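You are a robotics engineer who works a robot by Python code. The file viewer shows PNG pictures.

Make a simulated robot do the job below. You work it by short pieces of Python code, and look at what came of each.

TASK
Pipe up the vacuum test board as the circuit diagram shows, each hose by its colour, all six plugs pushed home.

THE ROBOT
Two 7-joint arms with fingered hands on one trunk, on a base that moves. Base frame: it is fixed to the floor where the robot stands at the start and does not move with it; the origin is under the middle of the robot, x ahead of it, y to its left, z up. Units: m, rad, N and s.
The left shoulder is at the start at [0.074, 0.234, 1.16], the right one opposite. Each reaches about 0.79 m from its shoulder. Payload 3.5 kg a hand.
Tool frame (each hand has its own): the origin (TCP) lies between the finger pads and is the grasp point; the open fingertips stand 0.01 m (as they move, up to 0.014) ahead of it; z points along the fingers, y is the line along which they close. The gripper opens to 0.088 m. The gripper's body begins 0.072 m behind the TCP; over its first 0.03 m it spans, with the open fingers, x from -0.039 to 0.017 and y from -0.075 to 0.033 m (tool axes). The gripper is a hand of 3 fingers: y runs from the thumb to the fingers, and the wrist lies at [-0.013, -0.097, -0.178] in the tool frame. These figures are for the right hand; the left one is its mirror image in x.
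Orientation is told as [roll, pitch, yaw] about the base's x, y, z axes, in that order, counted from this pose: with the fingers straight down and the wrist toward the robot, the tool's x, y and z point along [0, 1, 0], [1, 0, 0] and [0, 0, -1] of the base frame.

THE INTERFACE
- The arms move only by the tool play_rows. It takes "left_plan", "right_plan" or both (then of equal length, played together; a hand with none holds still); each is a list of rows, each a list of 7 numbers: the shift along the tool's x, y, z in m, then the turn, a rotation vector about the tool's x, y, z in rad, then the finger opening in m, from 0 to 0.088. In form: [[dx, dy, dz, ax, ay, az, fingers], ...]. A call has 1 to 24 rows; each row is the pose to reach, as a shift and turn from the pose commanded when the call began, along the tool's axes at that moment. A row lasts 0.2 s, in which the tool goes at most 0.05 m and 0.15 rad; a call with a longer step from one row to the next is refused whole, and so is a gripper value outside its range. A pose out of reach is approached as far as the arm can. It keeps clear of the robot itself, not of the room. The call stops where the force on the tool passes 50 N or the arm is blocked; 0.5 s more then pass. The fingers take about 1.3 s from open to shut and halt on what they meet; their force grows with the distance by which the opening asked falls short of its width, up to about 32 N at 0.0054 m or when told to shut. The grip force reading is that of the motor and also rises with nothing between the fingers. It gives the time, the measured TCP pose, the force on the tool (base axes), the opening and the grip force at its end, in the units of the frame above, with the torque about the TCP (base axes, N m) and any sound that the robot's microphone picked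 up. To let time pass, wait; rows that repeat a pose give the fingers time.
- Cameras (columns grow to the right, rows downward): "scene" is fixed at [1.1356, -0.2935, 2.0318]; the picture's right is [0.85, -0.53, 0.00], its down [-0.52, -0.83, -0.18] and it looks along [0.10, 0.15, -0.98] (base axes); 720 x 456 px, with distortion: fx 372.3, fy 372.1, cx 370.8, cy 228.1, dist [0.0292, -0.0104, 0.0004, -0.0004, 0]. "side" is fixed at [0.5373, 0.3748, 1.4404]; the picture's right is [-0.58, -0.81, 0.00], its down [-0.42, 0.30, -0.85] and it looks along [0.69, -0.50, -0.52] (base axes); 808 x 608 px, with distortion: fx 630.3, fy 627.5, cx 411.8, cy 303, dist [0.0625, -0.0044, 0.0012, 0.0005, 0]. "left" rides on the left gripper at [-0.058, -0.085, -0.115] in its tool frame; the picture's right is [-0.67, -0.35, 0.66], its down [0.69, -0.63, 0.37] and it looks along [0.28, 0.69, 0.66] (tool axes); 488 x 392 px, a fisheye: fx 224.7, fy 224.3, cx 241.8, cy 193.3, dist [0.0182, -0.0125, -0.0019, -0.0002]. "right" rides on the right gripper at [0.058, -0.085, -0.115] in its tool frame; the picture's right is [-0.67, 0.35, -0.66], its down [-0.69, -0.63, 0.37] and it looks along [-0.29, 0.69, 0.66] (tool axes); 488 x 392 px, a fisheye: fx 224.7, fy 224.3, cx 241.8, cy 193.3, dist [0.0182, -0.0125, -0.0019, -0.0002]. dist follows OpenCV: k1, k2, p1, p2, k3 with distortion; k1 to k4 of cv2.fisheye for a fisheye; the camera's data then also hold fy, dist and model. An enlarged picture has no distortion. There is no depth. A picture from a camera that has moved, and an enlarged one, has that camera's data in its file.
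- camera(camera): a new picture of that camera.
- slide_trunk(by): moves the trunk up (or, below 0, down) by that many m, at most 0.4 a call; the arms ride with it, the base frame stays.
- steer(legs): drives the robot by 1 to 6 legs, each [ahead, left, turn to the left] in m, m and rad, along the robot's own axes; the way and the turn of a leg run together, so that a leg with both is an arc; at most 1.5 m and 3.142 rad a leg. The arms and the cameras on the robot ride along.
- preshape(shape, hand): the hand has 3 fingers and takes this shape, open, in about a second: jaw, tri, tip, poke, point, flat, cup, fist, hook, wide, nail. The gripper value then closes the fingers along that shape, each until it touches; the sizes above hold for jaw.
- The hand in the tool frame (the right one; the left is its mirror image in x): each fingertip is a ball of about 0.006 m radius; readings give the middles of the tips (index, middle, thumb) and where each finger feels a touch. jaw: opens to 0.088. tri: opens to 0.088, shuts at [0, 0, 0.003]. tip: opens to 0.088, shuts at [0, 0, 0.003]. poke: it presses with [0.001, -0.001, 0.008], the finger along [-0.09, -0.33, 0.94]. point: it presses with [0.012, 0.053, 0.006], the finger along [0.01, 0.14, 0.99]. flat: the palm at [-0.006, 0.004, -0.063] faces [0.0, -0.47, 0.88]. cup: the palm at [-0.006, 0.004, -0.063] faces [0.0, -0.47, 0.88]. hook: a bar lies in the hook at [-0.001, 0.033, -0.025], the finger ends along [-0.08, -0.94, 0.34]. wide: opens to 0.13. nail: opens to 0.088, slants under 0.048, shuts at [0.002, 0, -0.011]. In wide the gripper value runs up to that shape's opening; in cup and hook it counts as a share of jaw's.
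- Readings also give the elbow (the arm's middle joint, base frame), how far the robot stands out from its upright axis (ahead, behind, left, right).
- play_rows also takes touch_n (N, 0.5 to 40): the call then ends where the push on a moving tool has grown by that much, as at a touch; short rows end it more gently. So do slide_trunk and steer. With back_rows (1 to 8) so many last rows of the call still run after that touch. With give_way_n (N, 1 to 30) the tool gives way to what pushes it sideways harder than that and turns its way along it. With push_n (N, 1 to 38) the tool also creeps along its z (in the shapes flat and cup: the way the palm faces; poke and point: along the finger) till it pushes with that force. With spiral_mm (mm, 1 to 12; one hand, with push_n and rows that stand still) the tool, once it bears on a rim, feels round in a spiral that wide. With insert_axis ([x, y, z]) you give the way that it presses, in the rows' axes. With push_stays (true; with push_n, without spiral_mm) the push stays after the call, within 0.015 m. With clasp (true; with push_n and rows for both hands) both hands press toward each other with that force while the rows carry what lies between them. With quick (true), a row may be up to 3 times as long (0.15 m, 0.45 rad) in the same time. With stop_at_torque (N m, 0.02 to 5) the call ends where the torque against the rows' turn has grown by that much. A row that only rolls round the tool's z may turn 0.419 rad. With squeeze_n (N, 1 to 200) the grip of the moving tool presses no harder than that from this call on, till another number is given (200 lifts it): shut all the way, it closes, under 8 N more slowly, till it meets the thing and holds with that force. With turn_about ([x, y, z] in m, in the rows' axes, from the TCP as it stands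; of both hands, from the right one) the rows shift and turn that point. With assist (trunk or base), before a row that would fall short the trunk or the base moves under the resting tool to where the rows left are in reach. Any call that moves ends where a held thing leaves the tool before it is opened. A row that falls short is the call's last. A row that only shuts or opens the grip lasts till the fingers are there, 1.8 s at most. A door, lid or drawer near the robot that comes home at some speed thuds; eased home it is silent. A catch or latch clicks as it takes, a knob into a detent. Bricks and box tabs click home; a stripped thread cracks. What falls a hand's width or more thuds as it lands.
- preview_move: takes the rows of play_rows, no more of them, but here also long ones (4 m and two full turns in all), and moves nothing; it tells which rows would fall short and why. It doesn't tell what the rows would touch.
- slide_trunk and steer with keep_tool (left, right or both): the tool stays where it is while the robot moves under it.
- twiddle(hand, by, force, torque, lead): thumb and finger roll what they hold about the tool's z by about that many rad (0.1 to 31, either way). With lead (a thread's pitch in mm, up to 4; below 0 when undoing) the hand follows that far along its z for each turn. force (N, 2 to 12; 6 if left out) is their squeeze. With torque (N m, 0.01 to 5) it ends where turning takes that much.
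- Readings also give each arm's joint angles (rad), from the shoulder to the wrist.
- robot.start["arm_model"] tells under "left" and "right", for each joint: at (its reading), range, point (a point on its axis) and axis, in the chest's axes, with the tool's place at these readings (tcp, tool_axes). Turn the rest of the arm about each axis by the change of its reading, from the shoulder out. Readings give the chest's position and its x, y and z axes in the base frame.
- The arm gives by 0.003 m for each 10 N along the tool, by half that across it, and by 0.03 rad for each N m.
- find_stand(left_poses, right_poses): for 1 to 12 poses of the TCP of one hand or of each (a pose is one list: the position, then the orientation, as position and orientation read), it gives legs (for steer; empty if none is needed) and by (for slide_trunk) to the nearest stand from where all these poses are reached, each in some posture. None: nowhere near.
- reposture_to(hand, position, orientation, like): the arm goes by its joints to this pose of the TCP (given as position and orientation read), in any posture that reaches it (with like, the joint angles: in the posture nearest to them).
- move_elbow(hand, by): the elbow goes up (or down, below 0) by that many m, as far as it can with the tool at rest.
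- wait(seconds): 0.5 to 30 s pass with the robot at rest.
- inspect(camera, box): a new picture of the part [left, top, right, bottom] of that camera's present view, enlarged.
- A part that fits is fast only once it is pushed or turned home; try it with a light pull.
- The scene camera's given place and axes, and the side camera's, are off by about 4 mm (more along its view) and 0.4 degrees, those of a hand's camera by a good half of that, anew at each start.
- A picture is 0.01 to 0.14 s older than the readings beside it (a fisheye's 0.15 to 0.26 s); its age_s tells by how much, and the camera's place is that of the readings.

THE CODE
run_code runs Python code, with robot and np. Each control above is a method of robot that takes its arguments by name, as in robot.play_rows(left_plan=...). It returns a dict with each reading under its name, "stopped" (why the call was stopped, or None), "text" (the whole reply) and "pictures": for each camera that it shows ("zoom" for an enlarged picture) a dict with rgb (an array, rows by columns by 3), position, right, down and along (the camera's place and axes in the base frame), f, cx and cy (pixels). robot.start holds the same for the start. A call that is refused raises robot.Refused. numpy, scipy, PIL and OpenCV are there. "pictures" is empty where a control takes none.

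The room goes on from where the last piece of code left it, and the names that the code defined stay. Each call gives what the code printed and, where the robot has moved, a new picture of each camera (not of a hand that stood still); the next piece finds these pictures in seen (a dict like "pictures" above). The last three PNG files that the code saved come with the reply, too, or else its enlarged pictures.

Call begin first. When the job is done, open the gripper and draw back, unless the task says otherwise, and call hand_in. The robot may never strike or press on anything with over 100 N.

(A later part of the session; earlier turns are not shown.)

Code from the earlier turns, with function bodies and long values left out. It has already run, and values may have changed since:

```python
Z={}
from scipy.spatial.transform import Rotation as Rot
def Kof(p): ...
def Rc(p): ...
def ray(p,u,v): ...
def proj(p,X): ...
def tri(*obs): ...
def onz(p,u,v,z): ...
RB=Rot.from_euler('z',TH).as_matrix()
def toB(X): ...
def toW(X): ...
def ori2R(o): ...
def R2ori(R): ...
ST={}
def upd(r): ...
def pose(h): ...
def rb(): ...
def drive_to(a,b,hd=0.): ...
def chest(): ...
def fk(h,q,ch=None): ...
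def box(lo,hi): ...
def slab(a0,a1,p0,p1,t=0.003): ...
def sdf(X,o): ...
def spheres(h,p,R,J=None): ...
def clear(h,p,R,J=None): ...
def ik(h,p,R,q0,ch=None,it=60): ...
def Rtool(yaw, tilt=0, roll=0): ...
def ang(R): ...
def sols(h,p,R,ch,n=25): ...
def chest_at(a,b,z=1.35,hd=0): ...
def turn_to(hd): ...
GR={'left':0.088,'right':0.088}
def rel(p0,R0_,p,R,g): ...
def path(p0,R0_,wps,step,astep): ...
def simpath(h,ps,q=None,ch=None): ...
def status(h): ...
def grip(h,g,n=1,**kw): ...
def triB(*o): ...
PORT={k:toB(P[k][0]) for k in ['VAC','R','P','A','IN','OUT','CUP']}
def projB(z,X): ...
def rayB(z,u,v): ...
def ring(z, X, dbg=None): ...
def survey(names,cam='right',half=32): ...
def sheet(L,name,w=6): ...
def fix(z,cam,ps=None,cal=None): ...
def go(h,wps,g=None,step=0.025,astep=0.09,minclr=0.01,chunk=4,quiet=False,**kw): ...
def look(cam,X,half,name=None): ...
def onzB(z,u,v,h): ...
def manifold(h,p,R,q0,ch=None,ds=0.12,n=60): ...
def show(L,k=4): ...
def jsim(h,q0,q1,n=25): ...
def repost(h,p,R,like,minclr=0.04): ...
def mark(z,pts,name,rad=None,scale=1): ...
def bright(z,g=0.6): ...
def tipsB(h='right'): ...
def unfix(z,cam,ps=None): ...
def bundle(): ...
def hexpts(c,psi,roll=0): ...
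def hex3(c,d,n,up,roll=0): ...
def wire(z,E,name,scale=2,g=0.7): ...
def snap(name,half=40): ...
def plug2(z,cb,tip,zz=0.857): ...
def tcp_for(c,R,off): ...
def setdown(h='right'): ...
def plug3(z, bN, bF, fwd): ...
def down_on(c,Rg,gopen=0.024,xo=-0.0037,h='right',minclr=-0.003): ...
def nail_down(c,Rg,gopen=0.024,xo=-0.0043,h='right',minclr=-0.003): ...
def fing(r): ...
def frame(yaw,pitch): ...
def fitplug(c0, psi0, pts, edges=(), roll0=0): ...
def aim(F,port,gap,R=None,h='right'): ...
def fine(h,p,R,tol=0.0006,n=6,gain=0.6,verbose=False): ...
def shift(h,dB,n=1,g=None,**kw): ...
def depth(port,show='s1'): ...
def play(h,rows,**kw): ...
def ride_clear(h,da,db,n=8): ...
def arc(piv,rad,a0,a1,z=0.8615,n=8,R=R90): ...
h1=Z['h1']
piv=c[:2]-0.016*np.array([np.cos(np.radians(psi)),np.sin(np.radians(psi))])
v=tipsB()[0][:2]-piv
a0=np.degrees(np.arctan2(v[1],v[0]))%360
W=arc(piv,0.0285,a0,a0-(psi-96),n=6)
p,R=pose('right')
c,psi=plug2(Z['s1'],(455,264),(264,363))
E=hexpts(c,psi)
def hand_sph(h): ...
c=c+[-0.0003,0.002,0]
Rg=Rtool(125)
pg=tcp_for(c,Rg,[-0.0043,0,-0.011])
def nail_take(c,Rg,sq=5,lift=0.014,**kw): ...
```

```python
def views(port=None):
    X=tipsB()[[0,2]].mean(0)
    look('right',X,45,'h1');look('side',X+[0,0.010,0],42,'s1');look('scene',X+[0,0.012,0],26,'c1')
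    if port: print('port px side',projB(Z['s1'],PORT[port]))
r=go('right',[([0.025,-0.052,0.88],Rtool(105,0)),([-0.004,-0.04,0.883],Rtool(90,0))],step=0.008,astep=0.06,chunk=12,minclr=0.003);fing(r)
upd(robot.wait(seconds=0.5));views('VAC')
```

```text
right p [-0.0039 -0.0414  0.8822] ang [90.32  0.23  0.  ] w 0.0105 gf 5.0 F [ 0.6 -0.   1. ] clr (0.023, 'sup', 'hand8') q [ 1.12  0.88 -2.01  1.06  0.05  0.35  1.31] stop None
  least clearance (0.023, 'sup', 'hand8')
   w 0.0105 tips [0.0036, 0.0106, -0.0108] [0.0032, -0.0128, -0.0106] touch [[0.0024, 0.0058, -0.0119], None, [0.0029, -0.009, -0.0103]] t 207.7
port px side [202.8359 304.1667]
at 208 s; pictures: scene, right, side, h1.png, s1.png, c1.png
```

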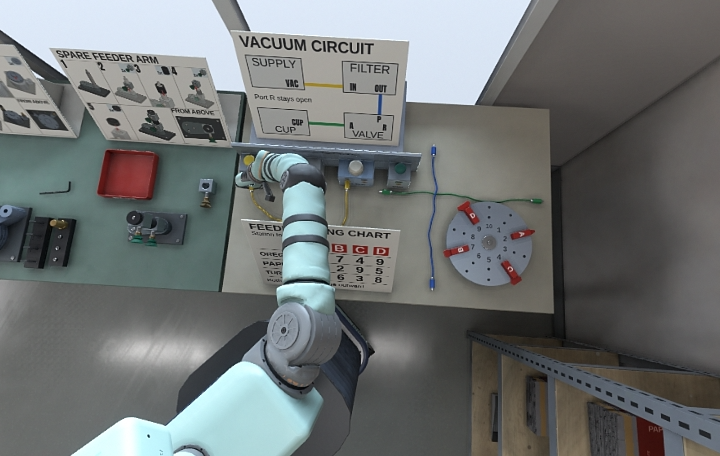

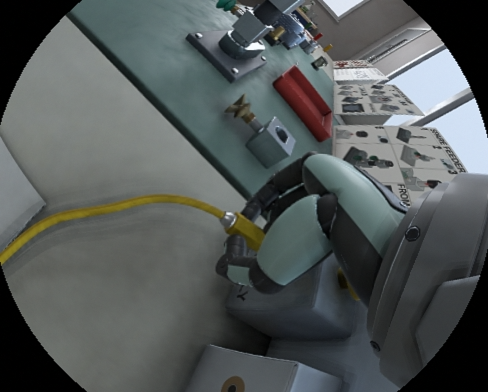

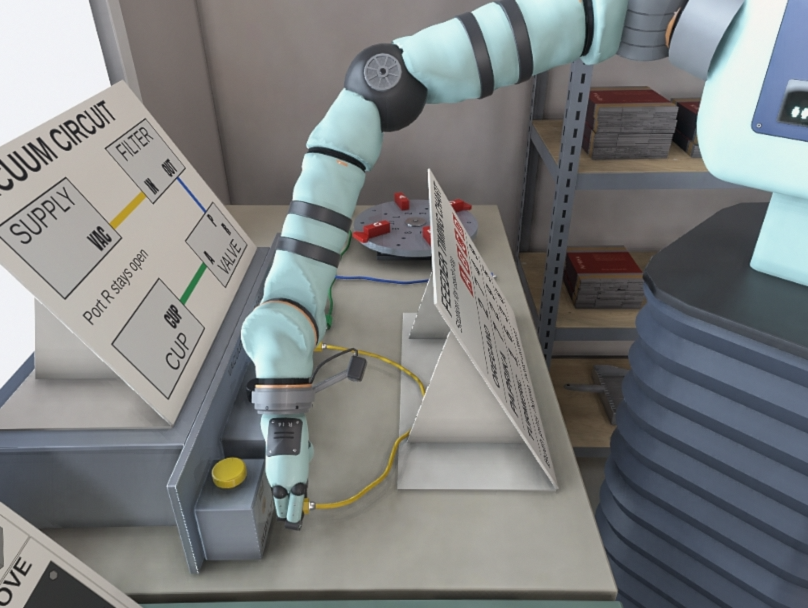

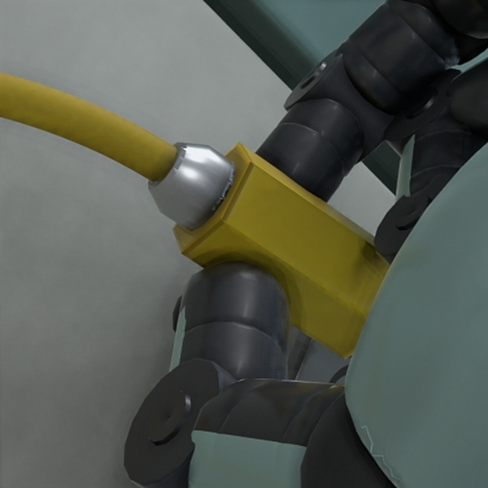

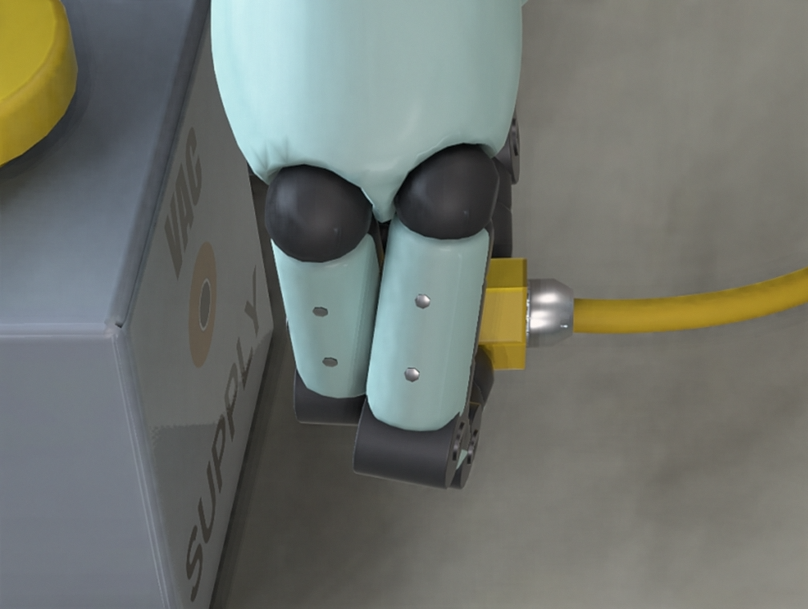

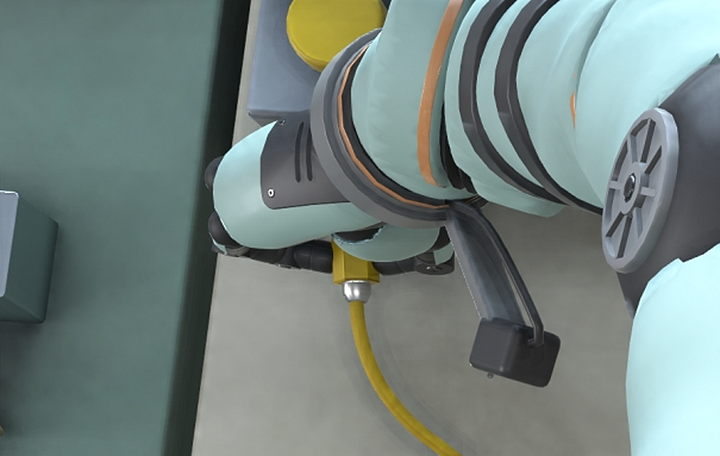

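```python
h1,s1,c1=Z['h1'],Z['s1'],Z['c1']
F=fitplug([-0.003,-0.037,0.895],95,[(h1,(167,163),-0.0203),(s1,(573,315),-0.0203),(c1,(356,301),-0.0203)],[(h1,(222,221),(352,317)),(h1,(252,161),(383,259))])
print('fixed only',triB((s1,573,315),(c1,356,301)),PORT['VAC'])
p,R=pose('right');print('in tool',R.T@(F['c']-p),R.T@F['d'])
wire(h1,F['E'],'m1');wire(s1,F['E'],'m2',1);wire(c1,F['E'],'m3',1)
```

```text
c [-0.0056 -0.0385  0.8934] yaw,pitch,roll [98.5  1.1 22.2] tip [-0.0089 -0.0167  0.8939] cost 4.4
fixed only (array([-0.0027, -0.0591,  0.8926]), [0.0002, 0.0002]) [-0.0026 -0.0037  0.8948]
in tool [-0.0028  0.0019 -0.0112] [-0.9896  0.1417 -0.0234]
at 208 s; pictures: m1.png, m2.png, m3.png
```

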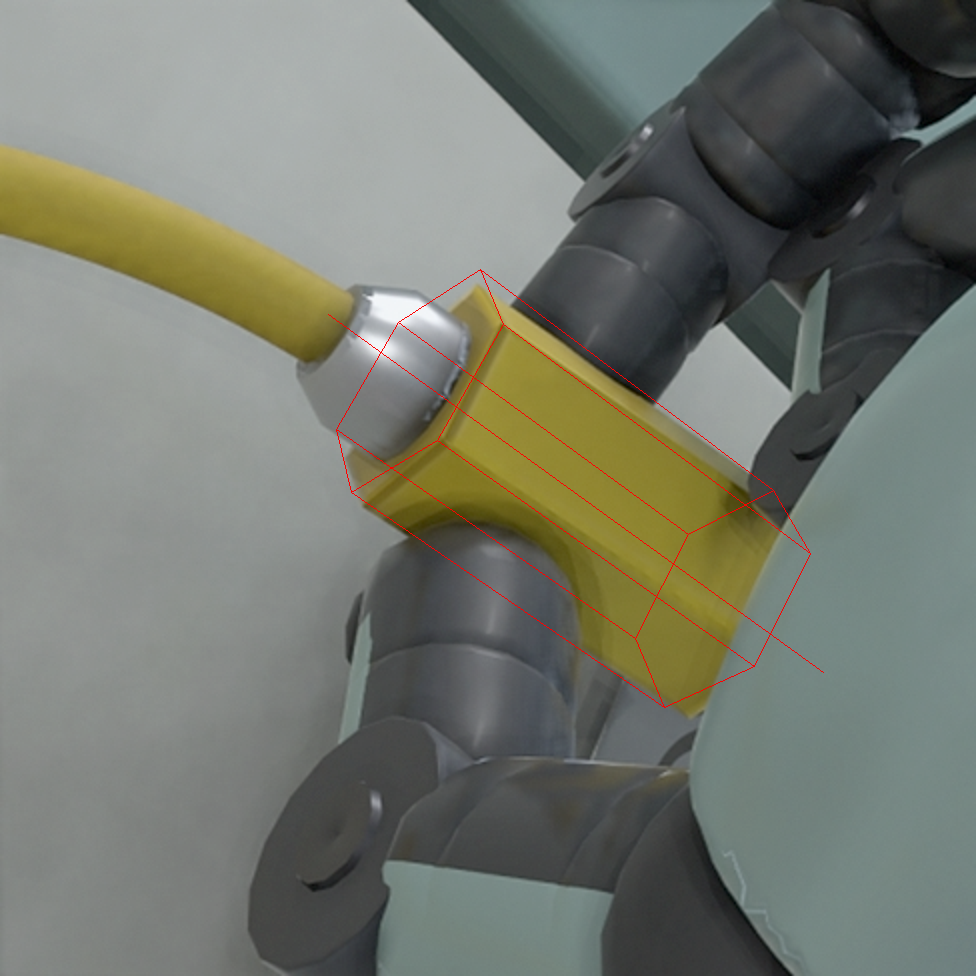

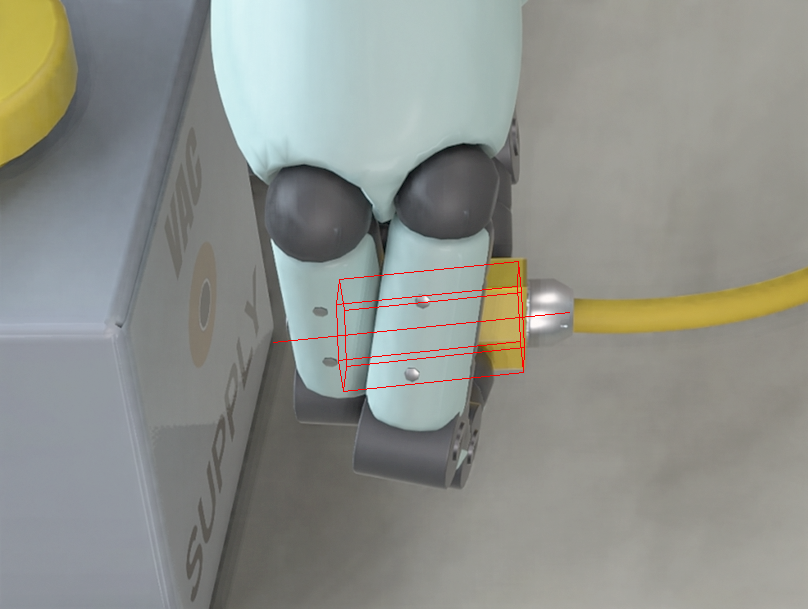

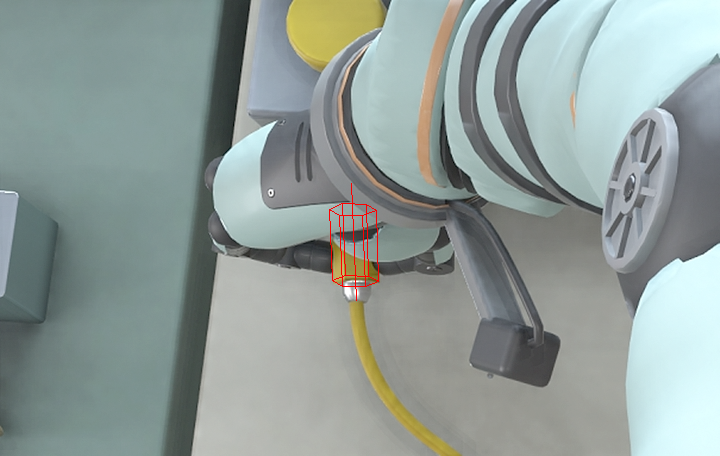

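```python
r=play('right',[[0,0,0,0,0,0,0.0]]*4,squeeze_n=10)
r=go('right',[([-0.002,-0.039,0.883],Rtool(100,0))],astep=0.04,chunk=12,minclr=0.003);fing(r)
upd(robot.wait(seconds=0.5));views('VAC')
```

```text
right p [-0.0037 -0.0415  0.8822] ang [90.32  0.23  0.  ] w 0.0091 gf 10.4 F [-0.3 -0.8 -0.2] clr (0.024, 'sup', 'hand8') q [ 1.12  0.88 -2.01  1.06  0.05  0.35  1.31] stop None
   tips [[0.0029, 0.0086, -0.0108], [-0.0071, -0.0022, -0.049], [0.0022, -0.0132, -0.0114]] touch [[0.0017, 0.0059, -0.0126], None, [0.0021, -0.0088, -0.0113]] []
right p [-0.0005 -0.0382  0.8844] ang [99.49 -0.06  0.06] w 0.0091 gf 10.2 F [-0.1  0.3  0. ] clr (0.018, 'sup', 'hand9') q [ 1.11  0.84 -2.03  0.96 -0.05  0.55  1.19] stop None
  least clearance (0.018, 'sup', 'hand9')
   w 0.0091 tips [0.0029, 0.0086, -0.0108] [0.0022, -0.0132, -0.0114] touch [[0.0016, 0.0065, -0.0116], None, [0.0015, -0.009, -0.0107]] t 210.4
port px side [224.3359 340.0667]
at 211 s; pictures: scene, right, side, h1.png, s1.png, c1.png
```

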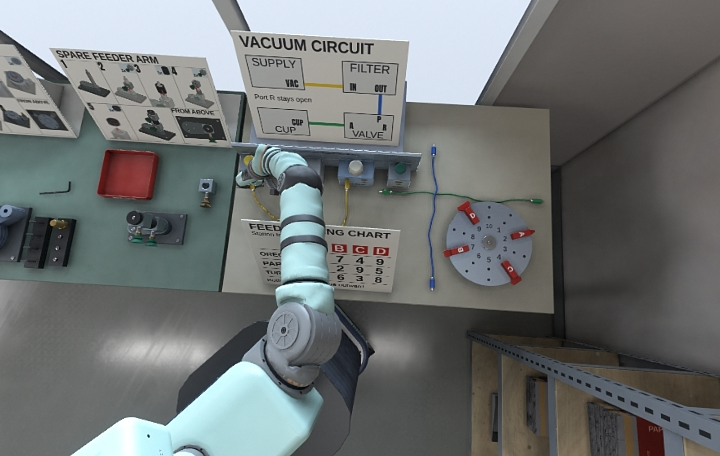

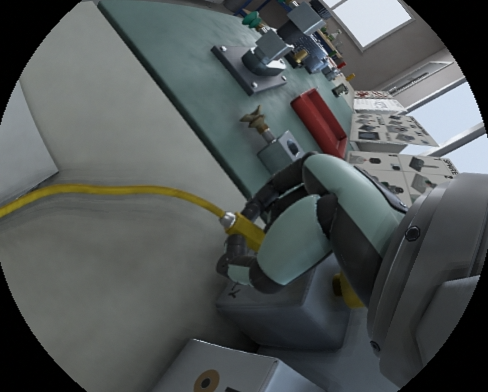

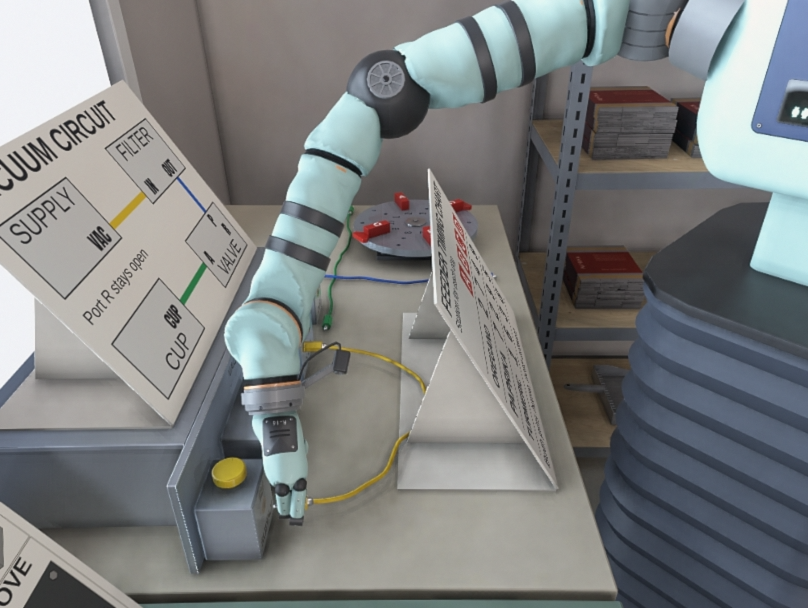

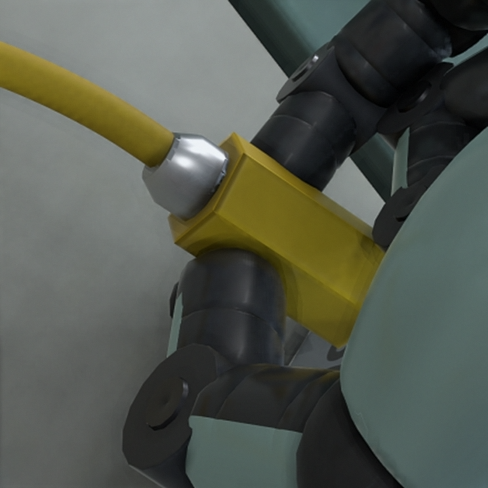

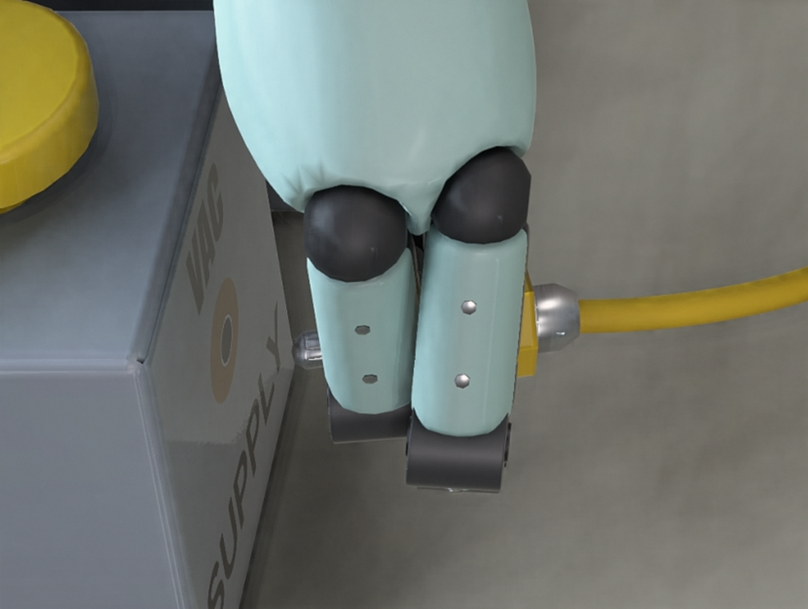

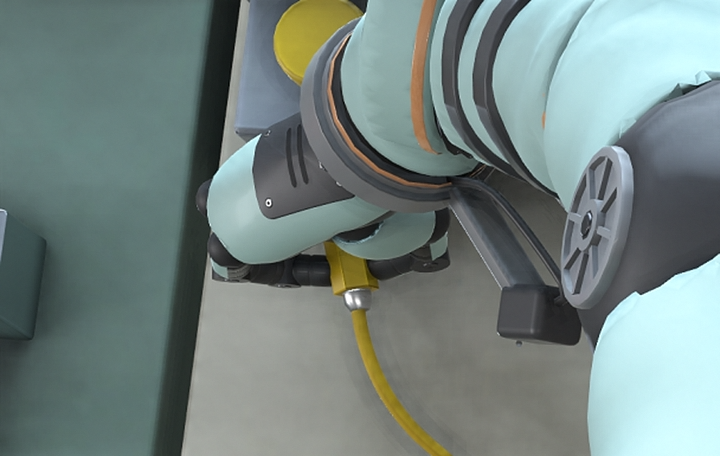

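```python
h1,s1,c1=Z['h1'],Z['s1'],Z['c1']
F=fitplug([-0.003,-0.037,0.895],105,[(h1,(161,152),-0.0203),(s1,(580,314),-0.0203),(c1,(359,310),-0.0203),(s1,(293,351),0.021)],[(h1,(216,212),(350,302)),(h1,(246,152),(378,246))])
print('fixed only',triB((s1,580,314),(c1,359,310)),PORT['VAC'])
p,R=pose('right');print('in tool',R.T@(F['c']-p),R.T@F['d'])
def goto_port(F,port,gap,Rn):
    pt=aim(F,port,gap,Rn);print('aim',pt)
    return go('right',[(pt,Rn)],step=0.003,astep=0.04,chunk=24,minclr=-0.002)
hy=ang(R)[0]-(F['yaw']-90)+2;print(hy)
r=goto_port(F,'VAC',0.003,Rtool(hy,0))
upd(robot.wait(seconds=0.5));views('VAC')
```

```text
c [-0.0022 -0.036   0.8962] yaw,pitch,roll [105.5   5.7  20.4] tip [-0.008  -0.0149  0.8984] cost 3.8
fixed only (array([ 0.0032, -0.0561,  0.8939]), [0.0003, 0.0003]) [-0.0026 -0.0037  0.8948]
in tool [-0.0026  0.0013 -0.0118] [-0.9896  0.1053 -0.0981]
85.91282473955721
aim [-0.0007 -0.0313  0.8808]
right p [-0.0018 -0.0305  0.8792] ang [86.31  0.11  0.06] w 0.0091 gf 10.6 F [-0.3  0.6 -0.4] clr (0.01, 'sup', 'hand8') q [ 1.1   0.87 -2.    1.04  0.08  0.32  1.35] stop None
  least clearance (0.01, 'sup', 'hand8')
port px side [267.1694 304.4177]
at 213 s; pictures: scene, right, side, h1.png, s1.png, c1.png
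```

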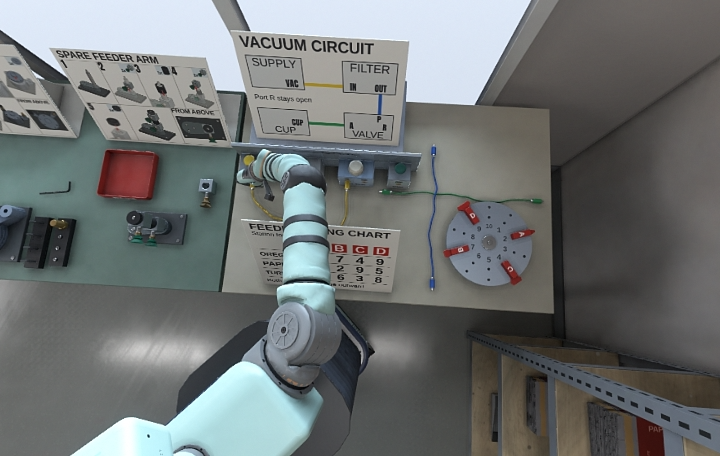

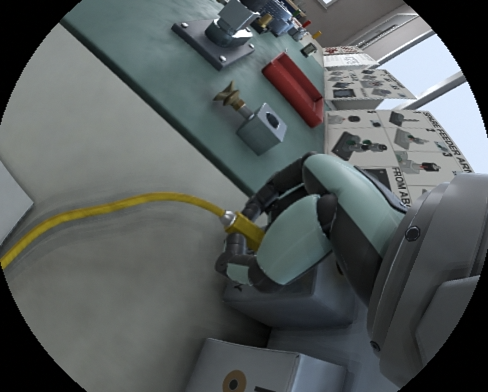

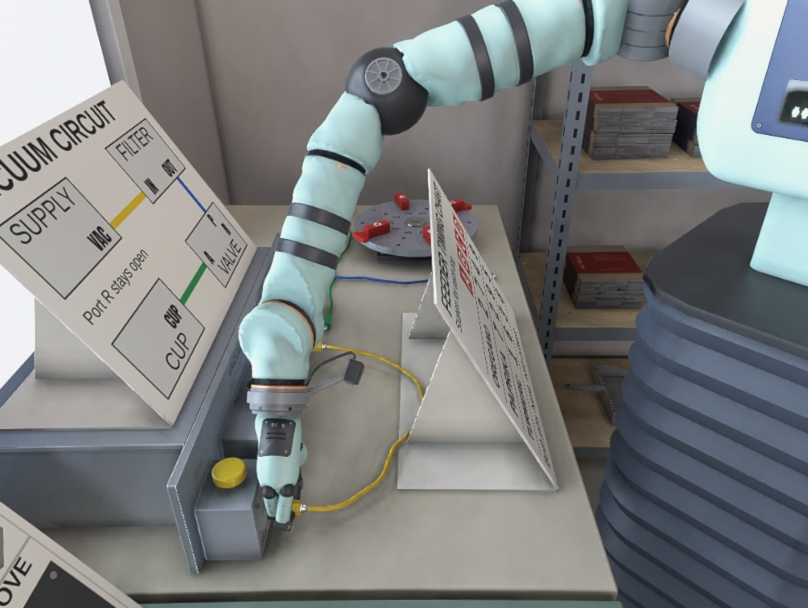

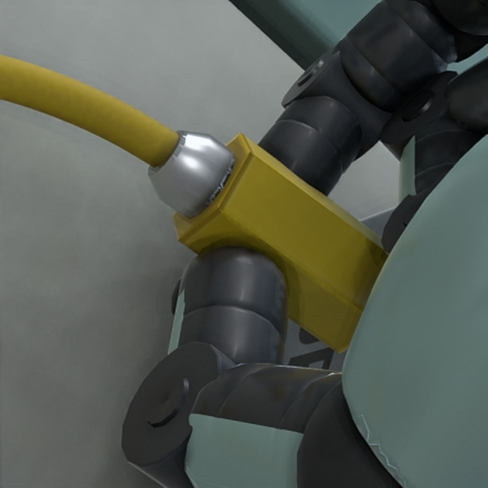

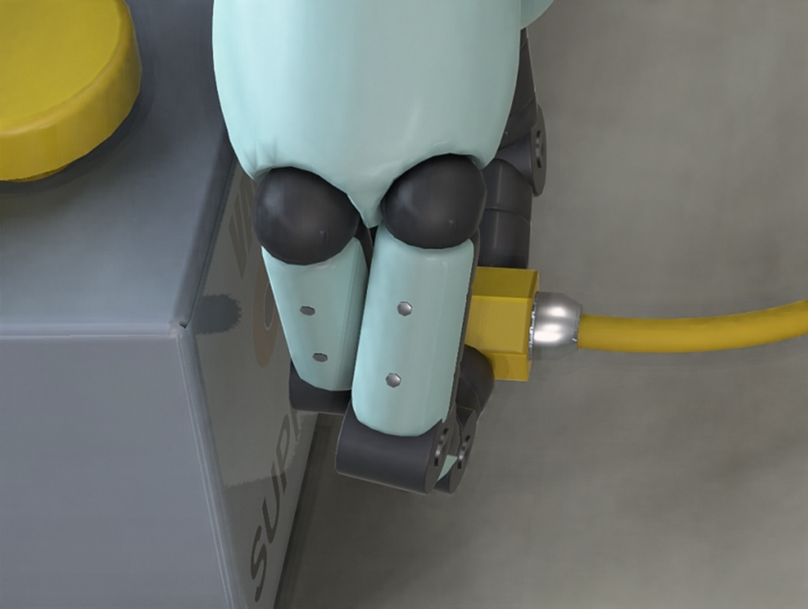

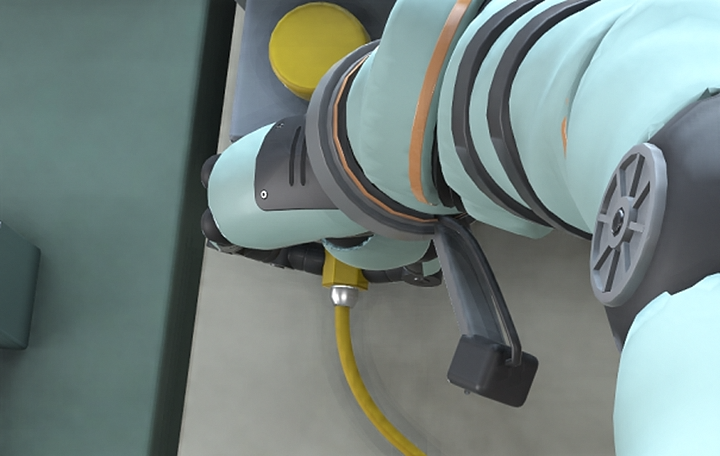

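```python
h1,s1,c1=Z['h1'],Z['s1'],Z['c1']
F=fitplug([-0.003,-0.03,0.895],92,[(h1,(167,151),-0.0203),(s1,(580,330),-0.0203),(c1,(342,306),-0.0203),(s1,(292,313),0.021)],[(h1,(221,211),(350,308)),(h1,(252,152),(382,248))])
print('fixed only',triB((s1,580,330),(c1,342,306)),PORT['VAC'])
e=PORT['VAC']-F['tip'];print(e)
r=shift('right',[e[0],0,e[2]],2)
r=shift('right',[0,0.011,0],11,touch_n=4)
upd(robot.wait(seconds=0.5));views();depth('VAC')
```

```text
c [-0.0033 -0.0288  0.8923] yaw,pitch,roll [91.4  4.9 26.4] tip [-0.0038 -0.0069  0.8942] cost 14.7
fixed only (array([-0.0033, -0.0503,  0.89  ]), [0.0002, 0.0002]) [-0.0026 -0.0037  0.8948]
[0.0013 0.0032 0.0006]
right p [-0.0013 -0.0297  0.8802] ang [86.31  0.11 -0.06] w 0.0091 gf 10.2 F [ 1.4  0.1 -0.1] clr (0.01, 'sup', 'hand8') q [ 1.1   0.88 -2.    1.04  0.08  0.32  1.34] stop None
   tips [[0.0029, 0.0086, -0.0108], [-0.007, -0.0024, -0.0495], [0.0034, -0.0125, -0.0119]] touch [[0.0017, 0.0061, -0.0114], None, [0.0024, -0.0077, -0.0113]] []
right p [-0.0019 -0.023   0.8806] ang [86.43  0.11  0.06] w 0.0089 gf 9.7 F [ 0.1 -1.7 -1.1] clr (0.003, 'sup', 'hand8') q [ 1.1   0.87 -2.01  1.    0.07  0.36  1.34] stop stopped in row 11 (right hand): the force on the tool changed by as much as was asked; the commanded pose now lies on the row's line, as far along as the tool got
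   tips [[0.0029, 0.0086, -0.0108], [-0.007, -0.0024, -0.0495], [0.0027, -0.0116, -0.0119]] touch [[0.0016, 0.0057, -0.0109], None, [0.002, -0.0078, -0.0111]] ["stopped in row 11 (right hand): the force on the tool changed by as much as was asked; the commanded pose now lies on the row's line, as far along as the tool got"]
port px [269.6653 312.603 ] home cone-back px [530.4365 312.3553] hex back [476.1169 312.4069]
at 217 s; pictures: scene, right, side, h1.png, c1.png, s1.png
```

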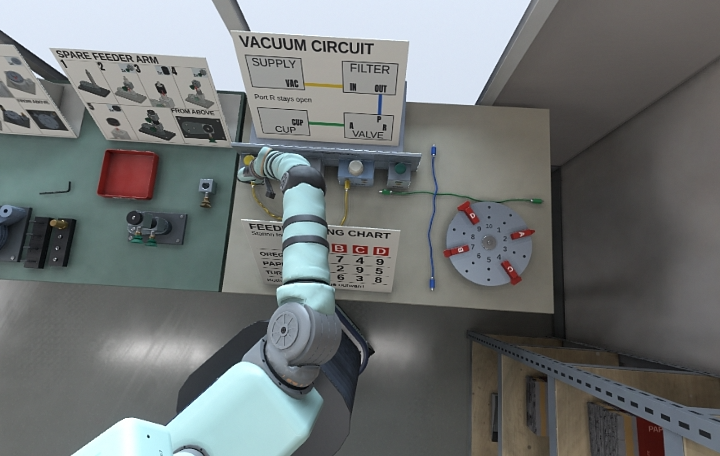

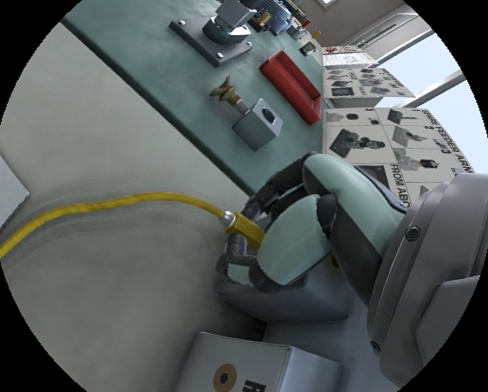

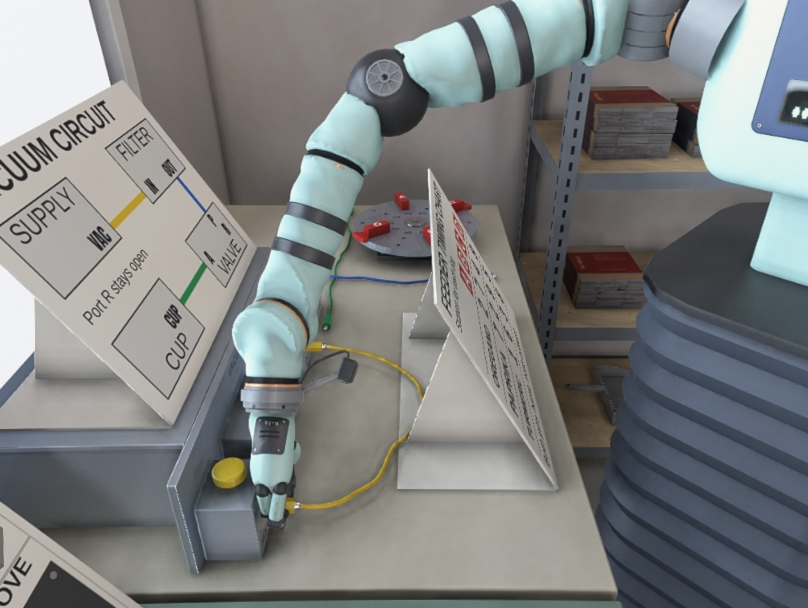

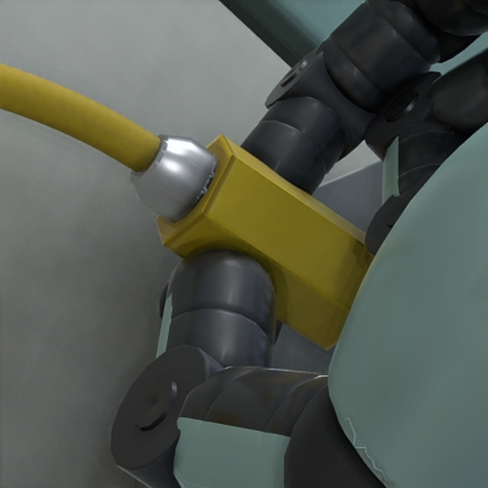

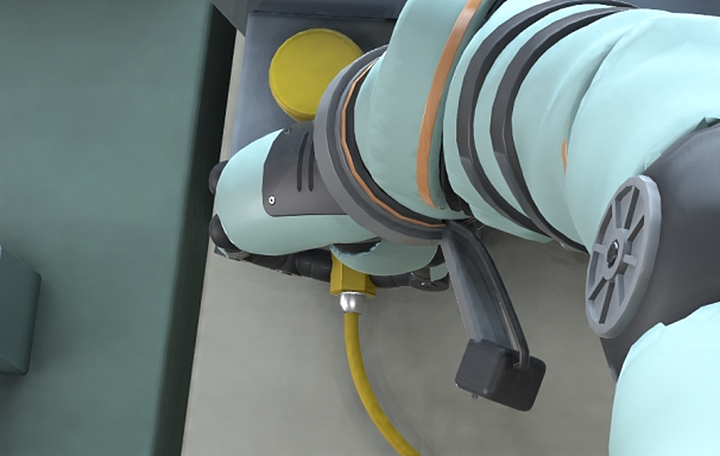

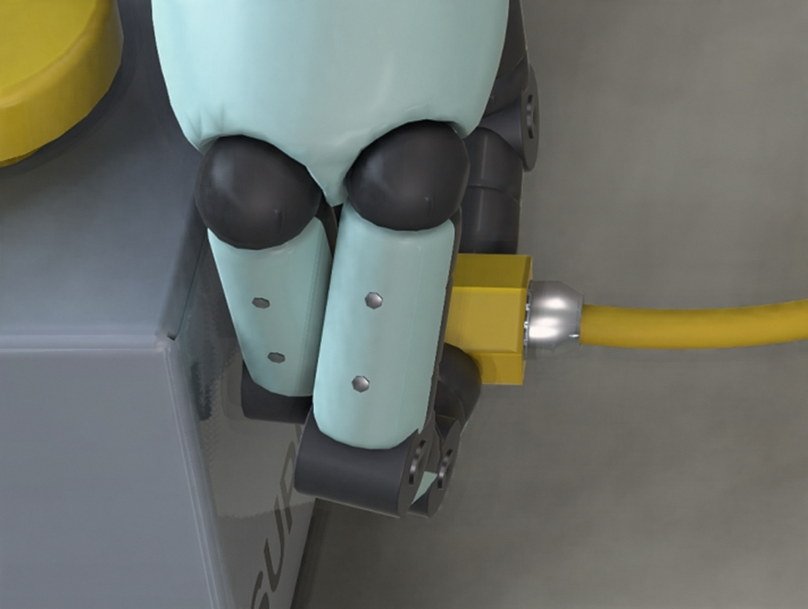

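```python
h1,s1,c1=Z['h1'],Z['s1'],Z['c1']
F=fitplug([-0.003,-0.03,0.895],92,[(h1,(150,154),-0.0203),(s1,(582,324),-0.0203),(c1,(351,313),-0.0203),(s1,(270,312),0.0205)],[(h1,(202,217),(335,306)),(h1,(232,155),(366,244))])
print('fixed only',triB((s1,582,324),(c1,351,313)),PORT['VAC'])
F=fitplug([-0.003,-0.03,0.895],92,[(h1,(150,154),-0.0203),(s1,(582,324),-0.0203),(c1,(351,313),-0.0203)],[(h1,(202,217),(335,306)),(h1,(232,155),(366,244))])
wire(s1,F['E'],'m2',1)
```

```text
c [-0.002  -0.0231  0.8937] yaw,pitch,roll [93.9  5.8 26.3] tip [-0.0035 -0.0012  0.8959] cost 9.1
fixed only (array([-0.0007, -0.0432,  0.8905]), [0.0002, 0.0002]) [-0.0026 -0.0037  0.8948]
c [-0.0023 -0.0227  0.8933] yaw,pitch,roll [94.4  5.6 26.7] tip [-0.004  -0.0009  0.8955] cost 4.6
at 217 s; pictures: m2.png
```

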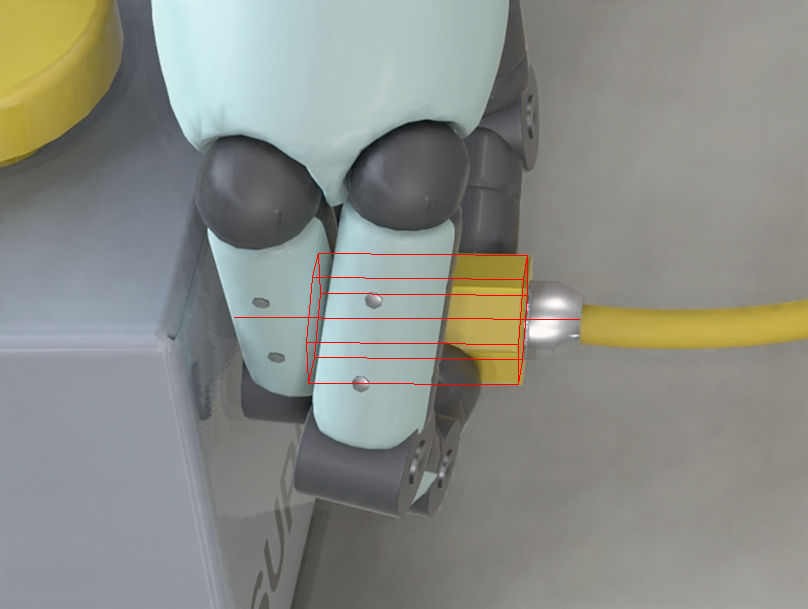

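```python
def push_home(n=10,fmax=20,step=0.0015):
    for i in range(n):
        p,R=pose('right');v=R.T@np.array([0,step,0])
        r=upd(robot.play_rows(right_plan=[[*map(float,v/2),0,0,0,0.0],[*map(float,v),0,0,0,0.0]]))
        T=RB.T@ST['right_torque'];Fb=RB.T@ST['right_force'];hd=[l for l in r['text'].split('\n') if 'heard' in l]
        print(i,pose('right')[0],np.round(Fb,1),'T',np.round(T,2),'w',ST['right_gripper_width'],r.get('right_touch'),hd,r['stopped'])
        if hd or r['stopped'] or Fb[1]<-fmax: break
    return r
r=shift('right',[-0.0008,0.0005,0.002],3)
r=play('right',[[0,0,0,0,0,0,0.0]]*3,squeeze_n=18)
r=push_home(n=6)
upd(robot.wait(seconds=0.5));views();depth('VAC')
```

```text
right p [-0.0019 -0.0222  0.8812] ang [86.31  0.11 -0.06] w 0.009 gf 9.5 F [-0.  -3.2 -0.9] clr (0.002, 'sup', 'hand8') q [ 1.1   0.87 -2.01  1.    0.07  0.36  1.34] stop None
   tips [[0.0029, 0.0086, -0.0108], [-0.007, -0.0024, -0.0495], [0.0027, -0.0116, -0.0119]] touch [[0.0026, 0.0063, -0.0114], None, [0.0024, -0.0078, -0.0108]] []
right p [-0.0021 -0.0222  0.8812] ang [86.43  0.11  0.06] w 0.0087 gf 17.8 F [ 0.  -3.8 -0.1] clr (0.002, 'sup', 'hand8') q [ 1.1   0.87 -2.01  1.    0.07  0.36  1.34] stop None
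   tips [[0.0029, 0.0081, -0.0109], [-0.007, -0.0024, -0.0495], [0.0027, -0.0116, -0.0119]] touch [[0.0024, 0.0061, -0.0125], None, [0.0025, -0.008, -0.0115]] []
0 [-0.0021 -0.0218  0.8814] [ 0.3 -4.7 -1.5] T [ 0.03 -0.   -0.03] w 0.0086 [[0.0022, 0.0057, -0.0108], None, [0.0037, -0.0079, -0.0107]] [] None
1 [-0.0005 -0.0211  0.8829] [-0.6 -7.1 -1.1] T [ 0.04 -0.02  0.02] w 0.0083 [[0.0017, 0.0065, -0.0118], None, [0.0036, -0.009, -0.0116]] [] None
2 [-0.0008 -0.0208  0.8828] [-0.9 -7.2 -1. ] T [ 0.07  0.01 -0.01] w 0.0084 [[0.0022, 0.0062, -0.011], None, [0.0029, -0.0091, -0.0108]] [] None
3 [-0.0019 -0.0195  0.8826] [ -1.3 -10.8  -2.3] T [ 0.16 -0.01  0.04] w 0.0084 [[0.0017, 0.0062, -0.0106], [-0.0158, 0.0219, -0.0361], [0.0029, -0.009, -0.0114]] [] None
4 [-0.0023 -0.0192  0.8825] [ -0.2 -12.8  -2.1] T [0.14 0.   0.07] w 0.0084 [[0.0018, 0.0048, -0.0114], [-0.0156, 0.0219, -0.0359], [0.0041, -0.0082, -0.0108]] [] None
5 [-0.0023 -0.0208  0.8821] [ -1.  -13.7  -1.1] T [ 0.28 -0.02  0.11] w 0.0084 [[0.0021, 0.0051, -0.0111], [-0.015, 0.0217, -0.0366], [0.0029, -0.0092, -0.0111]] [] None
port px [269.6653 312.603 ] home cone-back px [530.4365 312.3553] hex back [476.1169 312.4069]
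at 223 s; pictures: scene, right, side, h1.png, c1.png, s1.png
```

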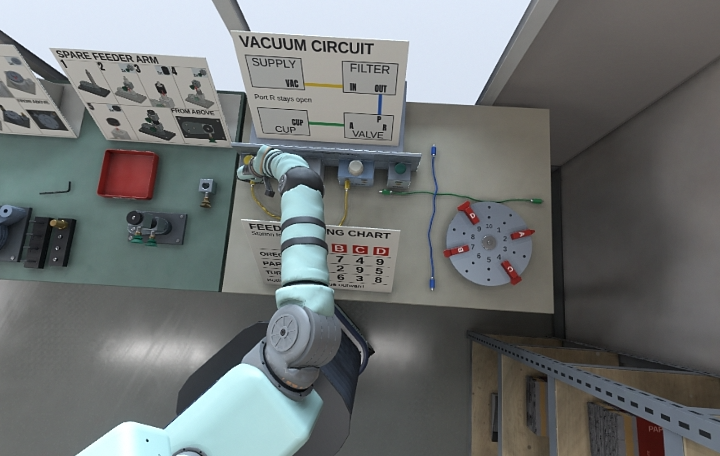

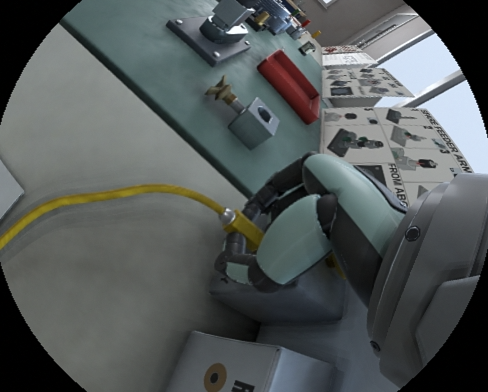

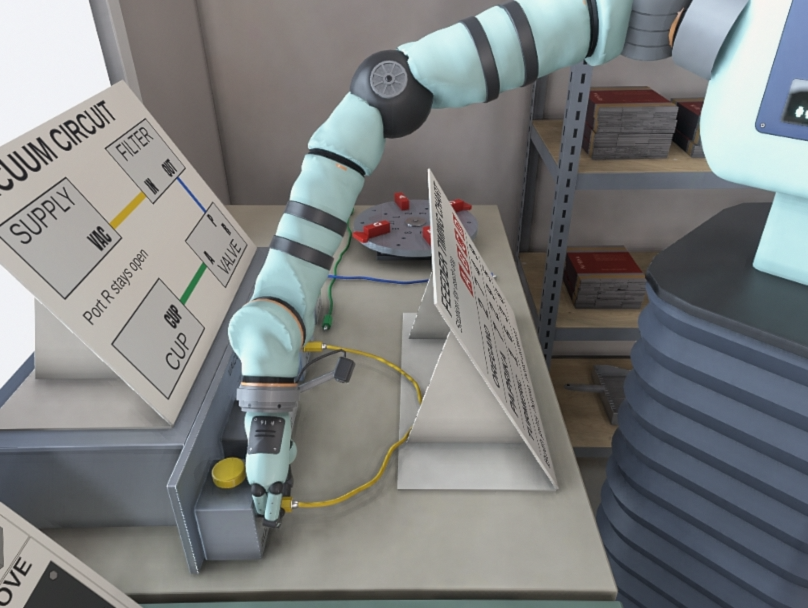

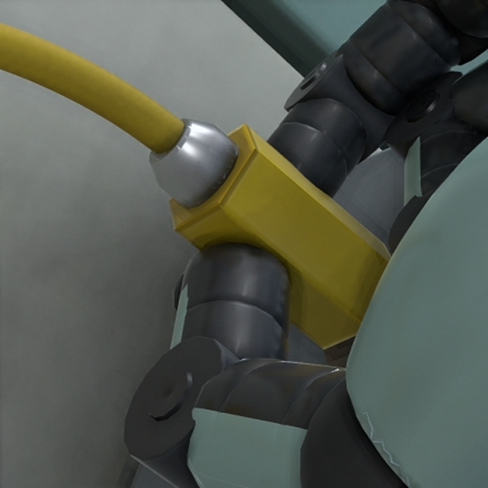

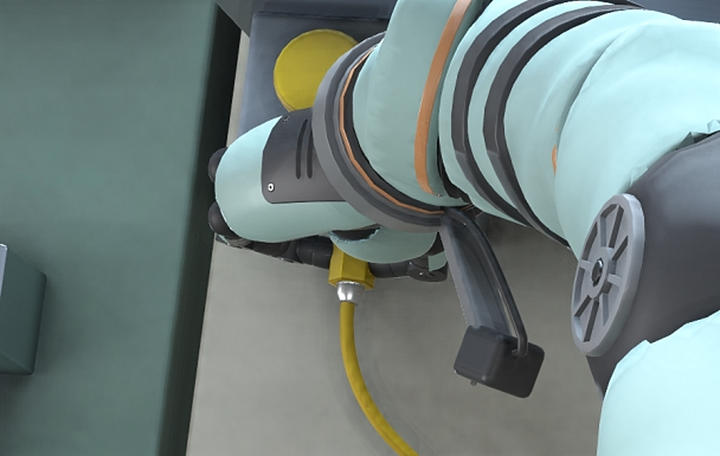

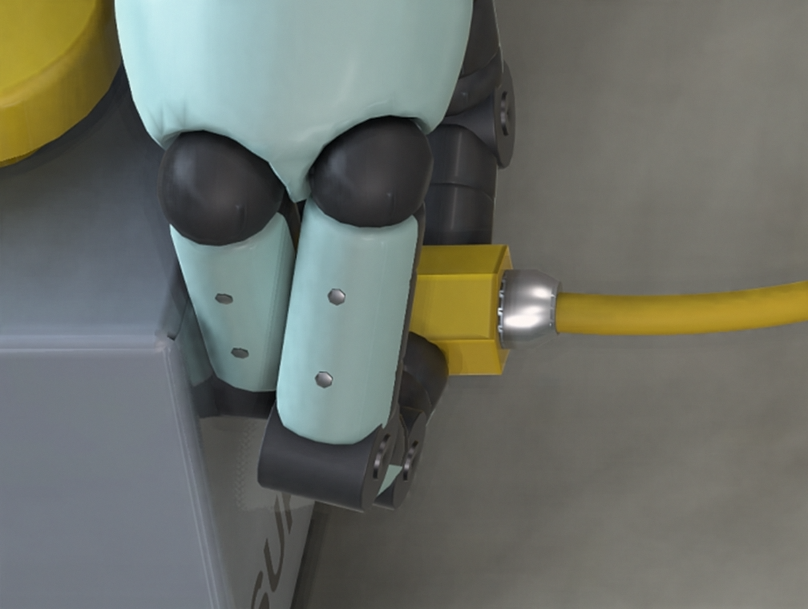

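```python
h1,s1,c1=Z['h1'],Z['s1'],Z['c1']
print('cone back',triB((s1,558,311),(c1,347,302)),PORT['VAC'])
r=shift('right',[0.001,-0.0045,0],4)
def turn_pinch(dyaw,dtilt,dB=(0,0,0),n=8):
    p,R=pose('right');a=ang(R);Rn=Rtool(a[0]+dyaw,a[1]+dtilt,a[2]);rv=Rot.from_matrix(R.T@Rn).as_rotvec();v=R.T@np.array(dB,float)
    return play('right',[[*(v*(i+1)/n),*(rv*(i+1)/n),0.0] for i in range(n)],turn_about=[0.003,-0.0015,-0.0113])
r=turn_pinch(7,-6,(0.001,0,0))
upd(robot.wait(seconds=0.5));views();depth('VAC')
```

```text
cone back (array([-0.0026, -0.0407,  0.8952]), [0.0002, 0.0002]) [-0.0026 -0.0037  0.8948]
right p [-0.0008 -0.0199  0.882 ] ang [86.37 -0.17  0.06] w 0.0084 gf 18.5 F [-2.  -7.6 -0.1] clr (0.0, 'sup', 'hand8') q [ 1.1   0.86 -2.01  0.98  0.06  0.37  1.34] stop None
   tips [[0.0029, 0.0081, -0.0109], [-0.008, -0.0018, -0.0508], [0.0033, -0.012, -0.0122]] touch [[0.0021, 0.0064, -0.0123], [-0.0163, 0.0214, -0.0363], [0.0031, -0.0086, -0.0102]] []
right p [ 0.0006 -0.0193  0.8817] ang [92.9  -5.79 -0.06] w 0.0084 gf 18.3 F [-2.5 -5.6 -2.4] clr (0.007, 'sup', 'hand8') q [ 1.09  0.88 -1.96  1.03  0.02  0.33  1.23] stop None
   tips [[0.0029, 0.0081, -0.0109], [-0.008, -0.0018, -0.0508], [0.0033, -0.012, -0.0122]] touch [[0.0025, 0.0058, -0.0116], None, [0.0033, -0.0077, -0.0113]] []
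port px [269.6653 312.603 ] home cone-back px [530.4365 312.3553] hex back [476.1169 312.4069]
at 226 s; pictures: scene, right, side, h1.png, c1.png, s1.png
```

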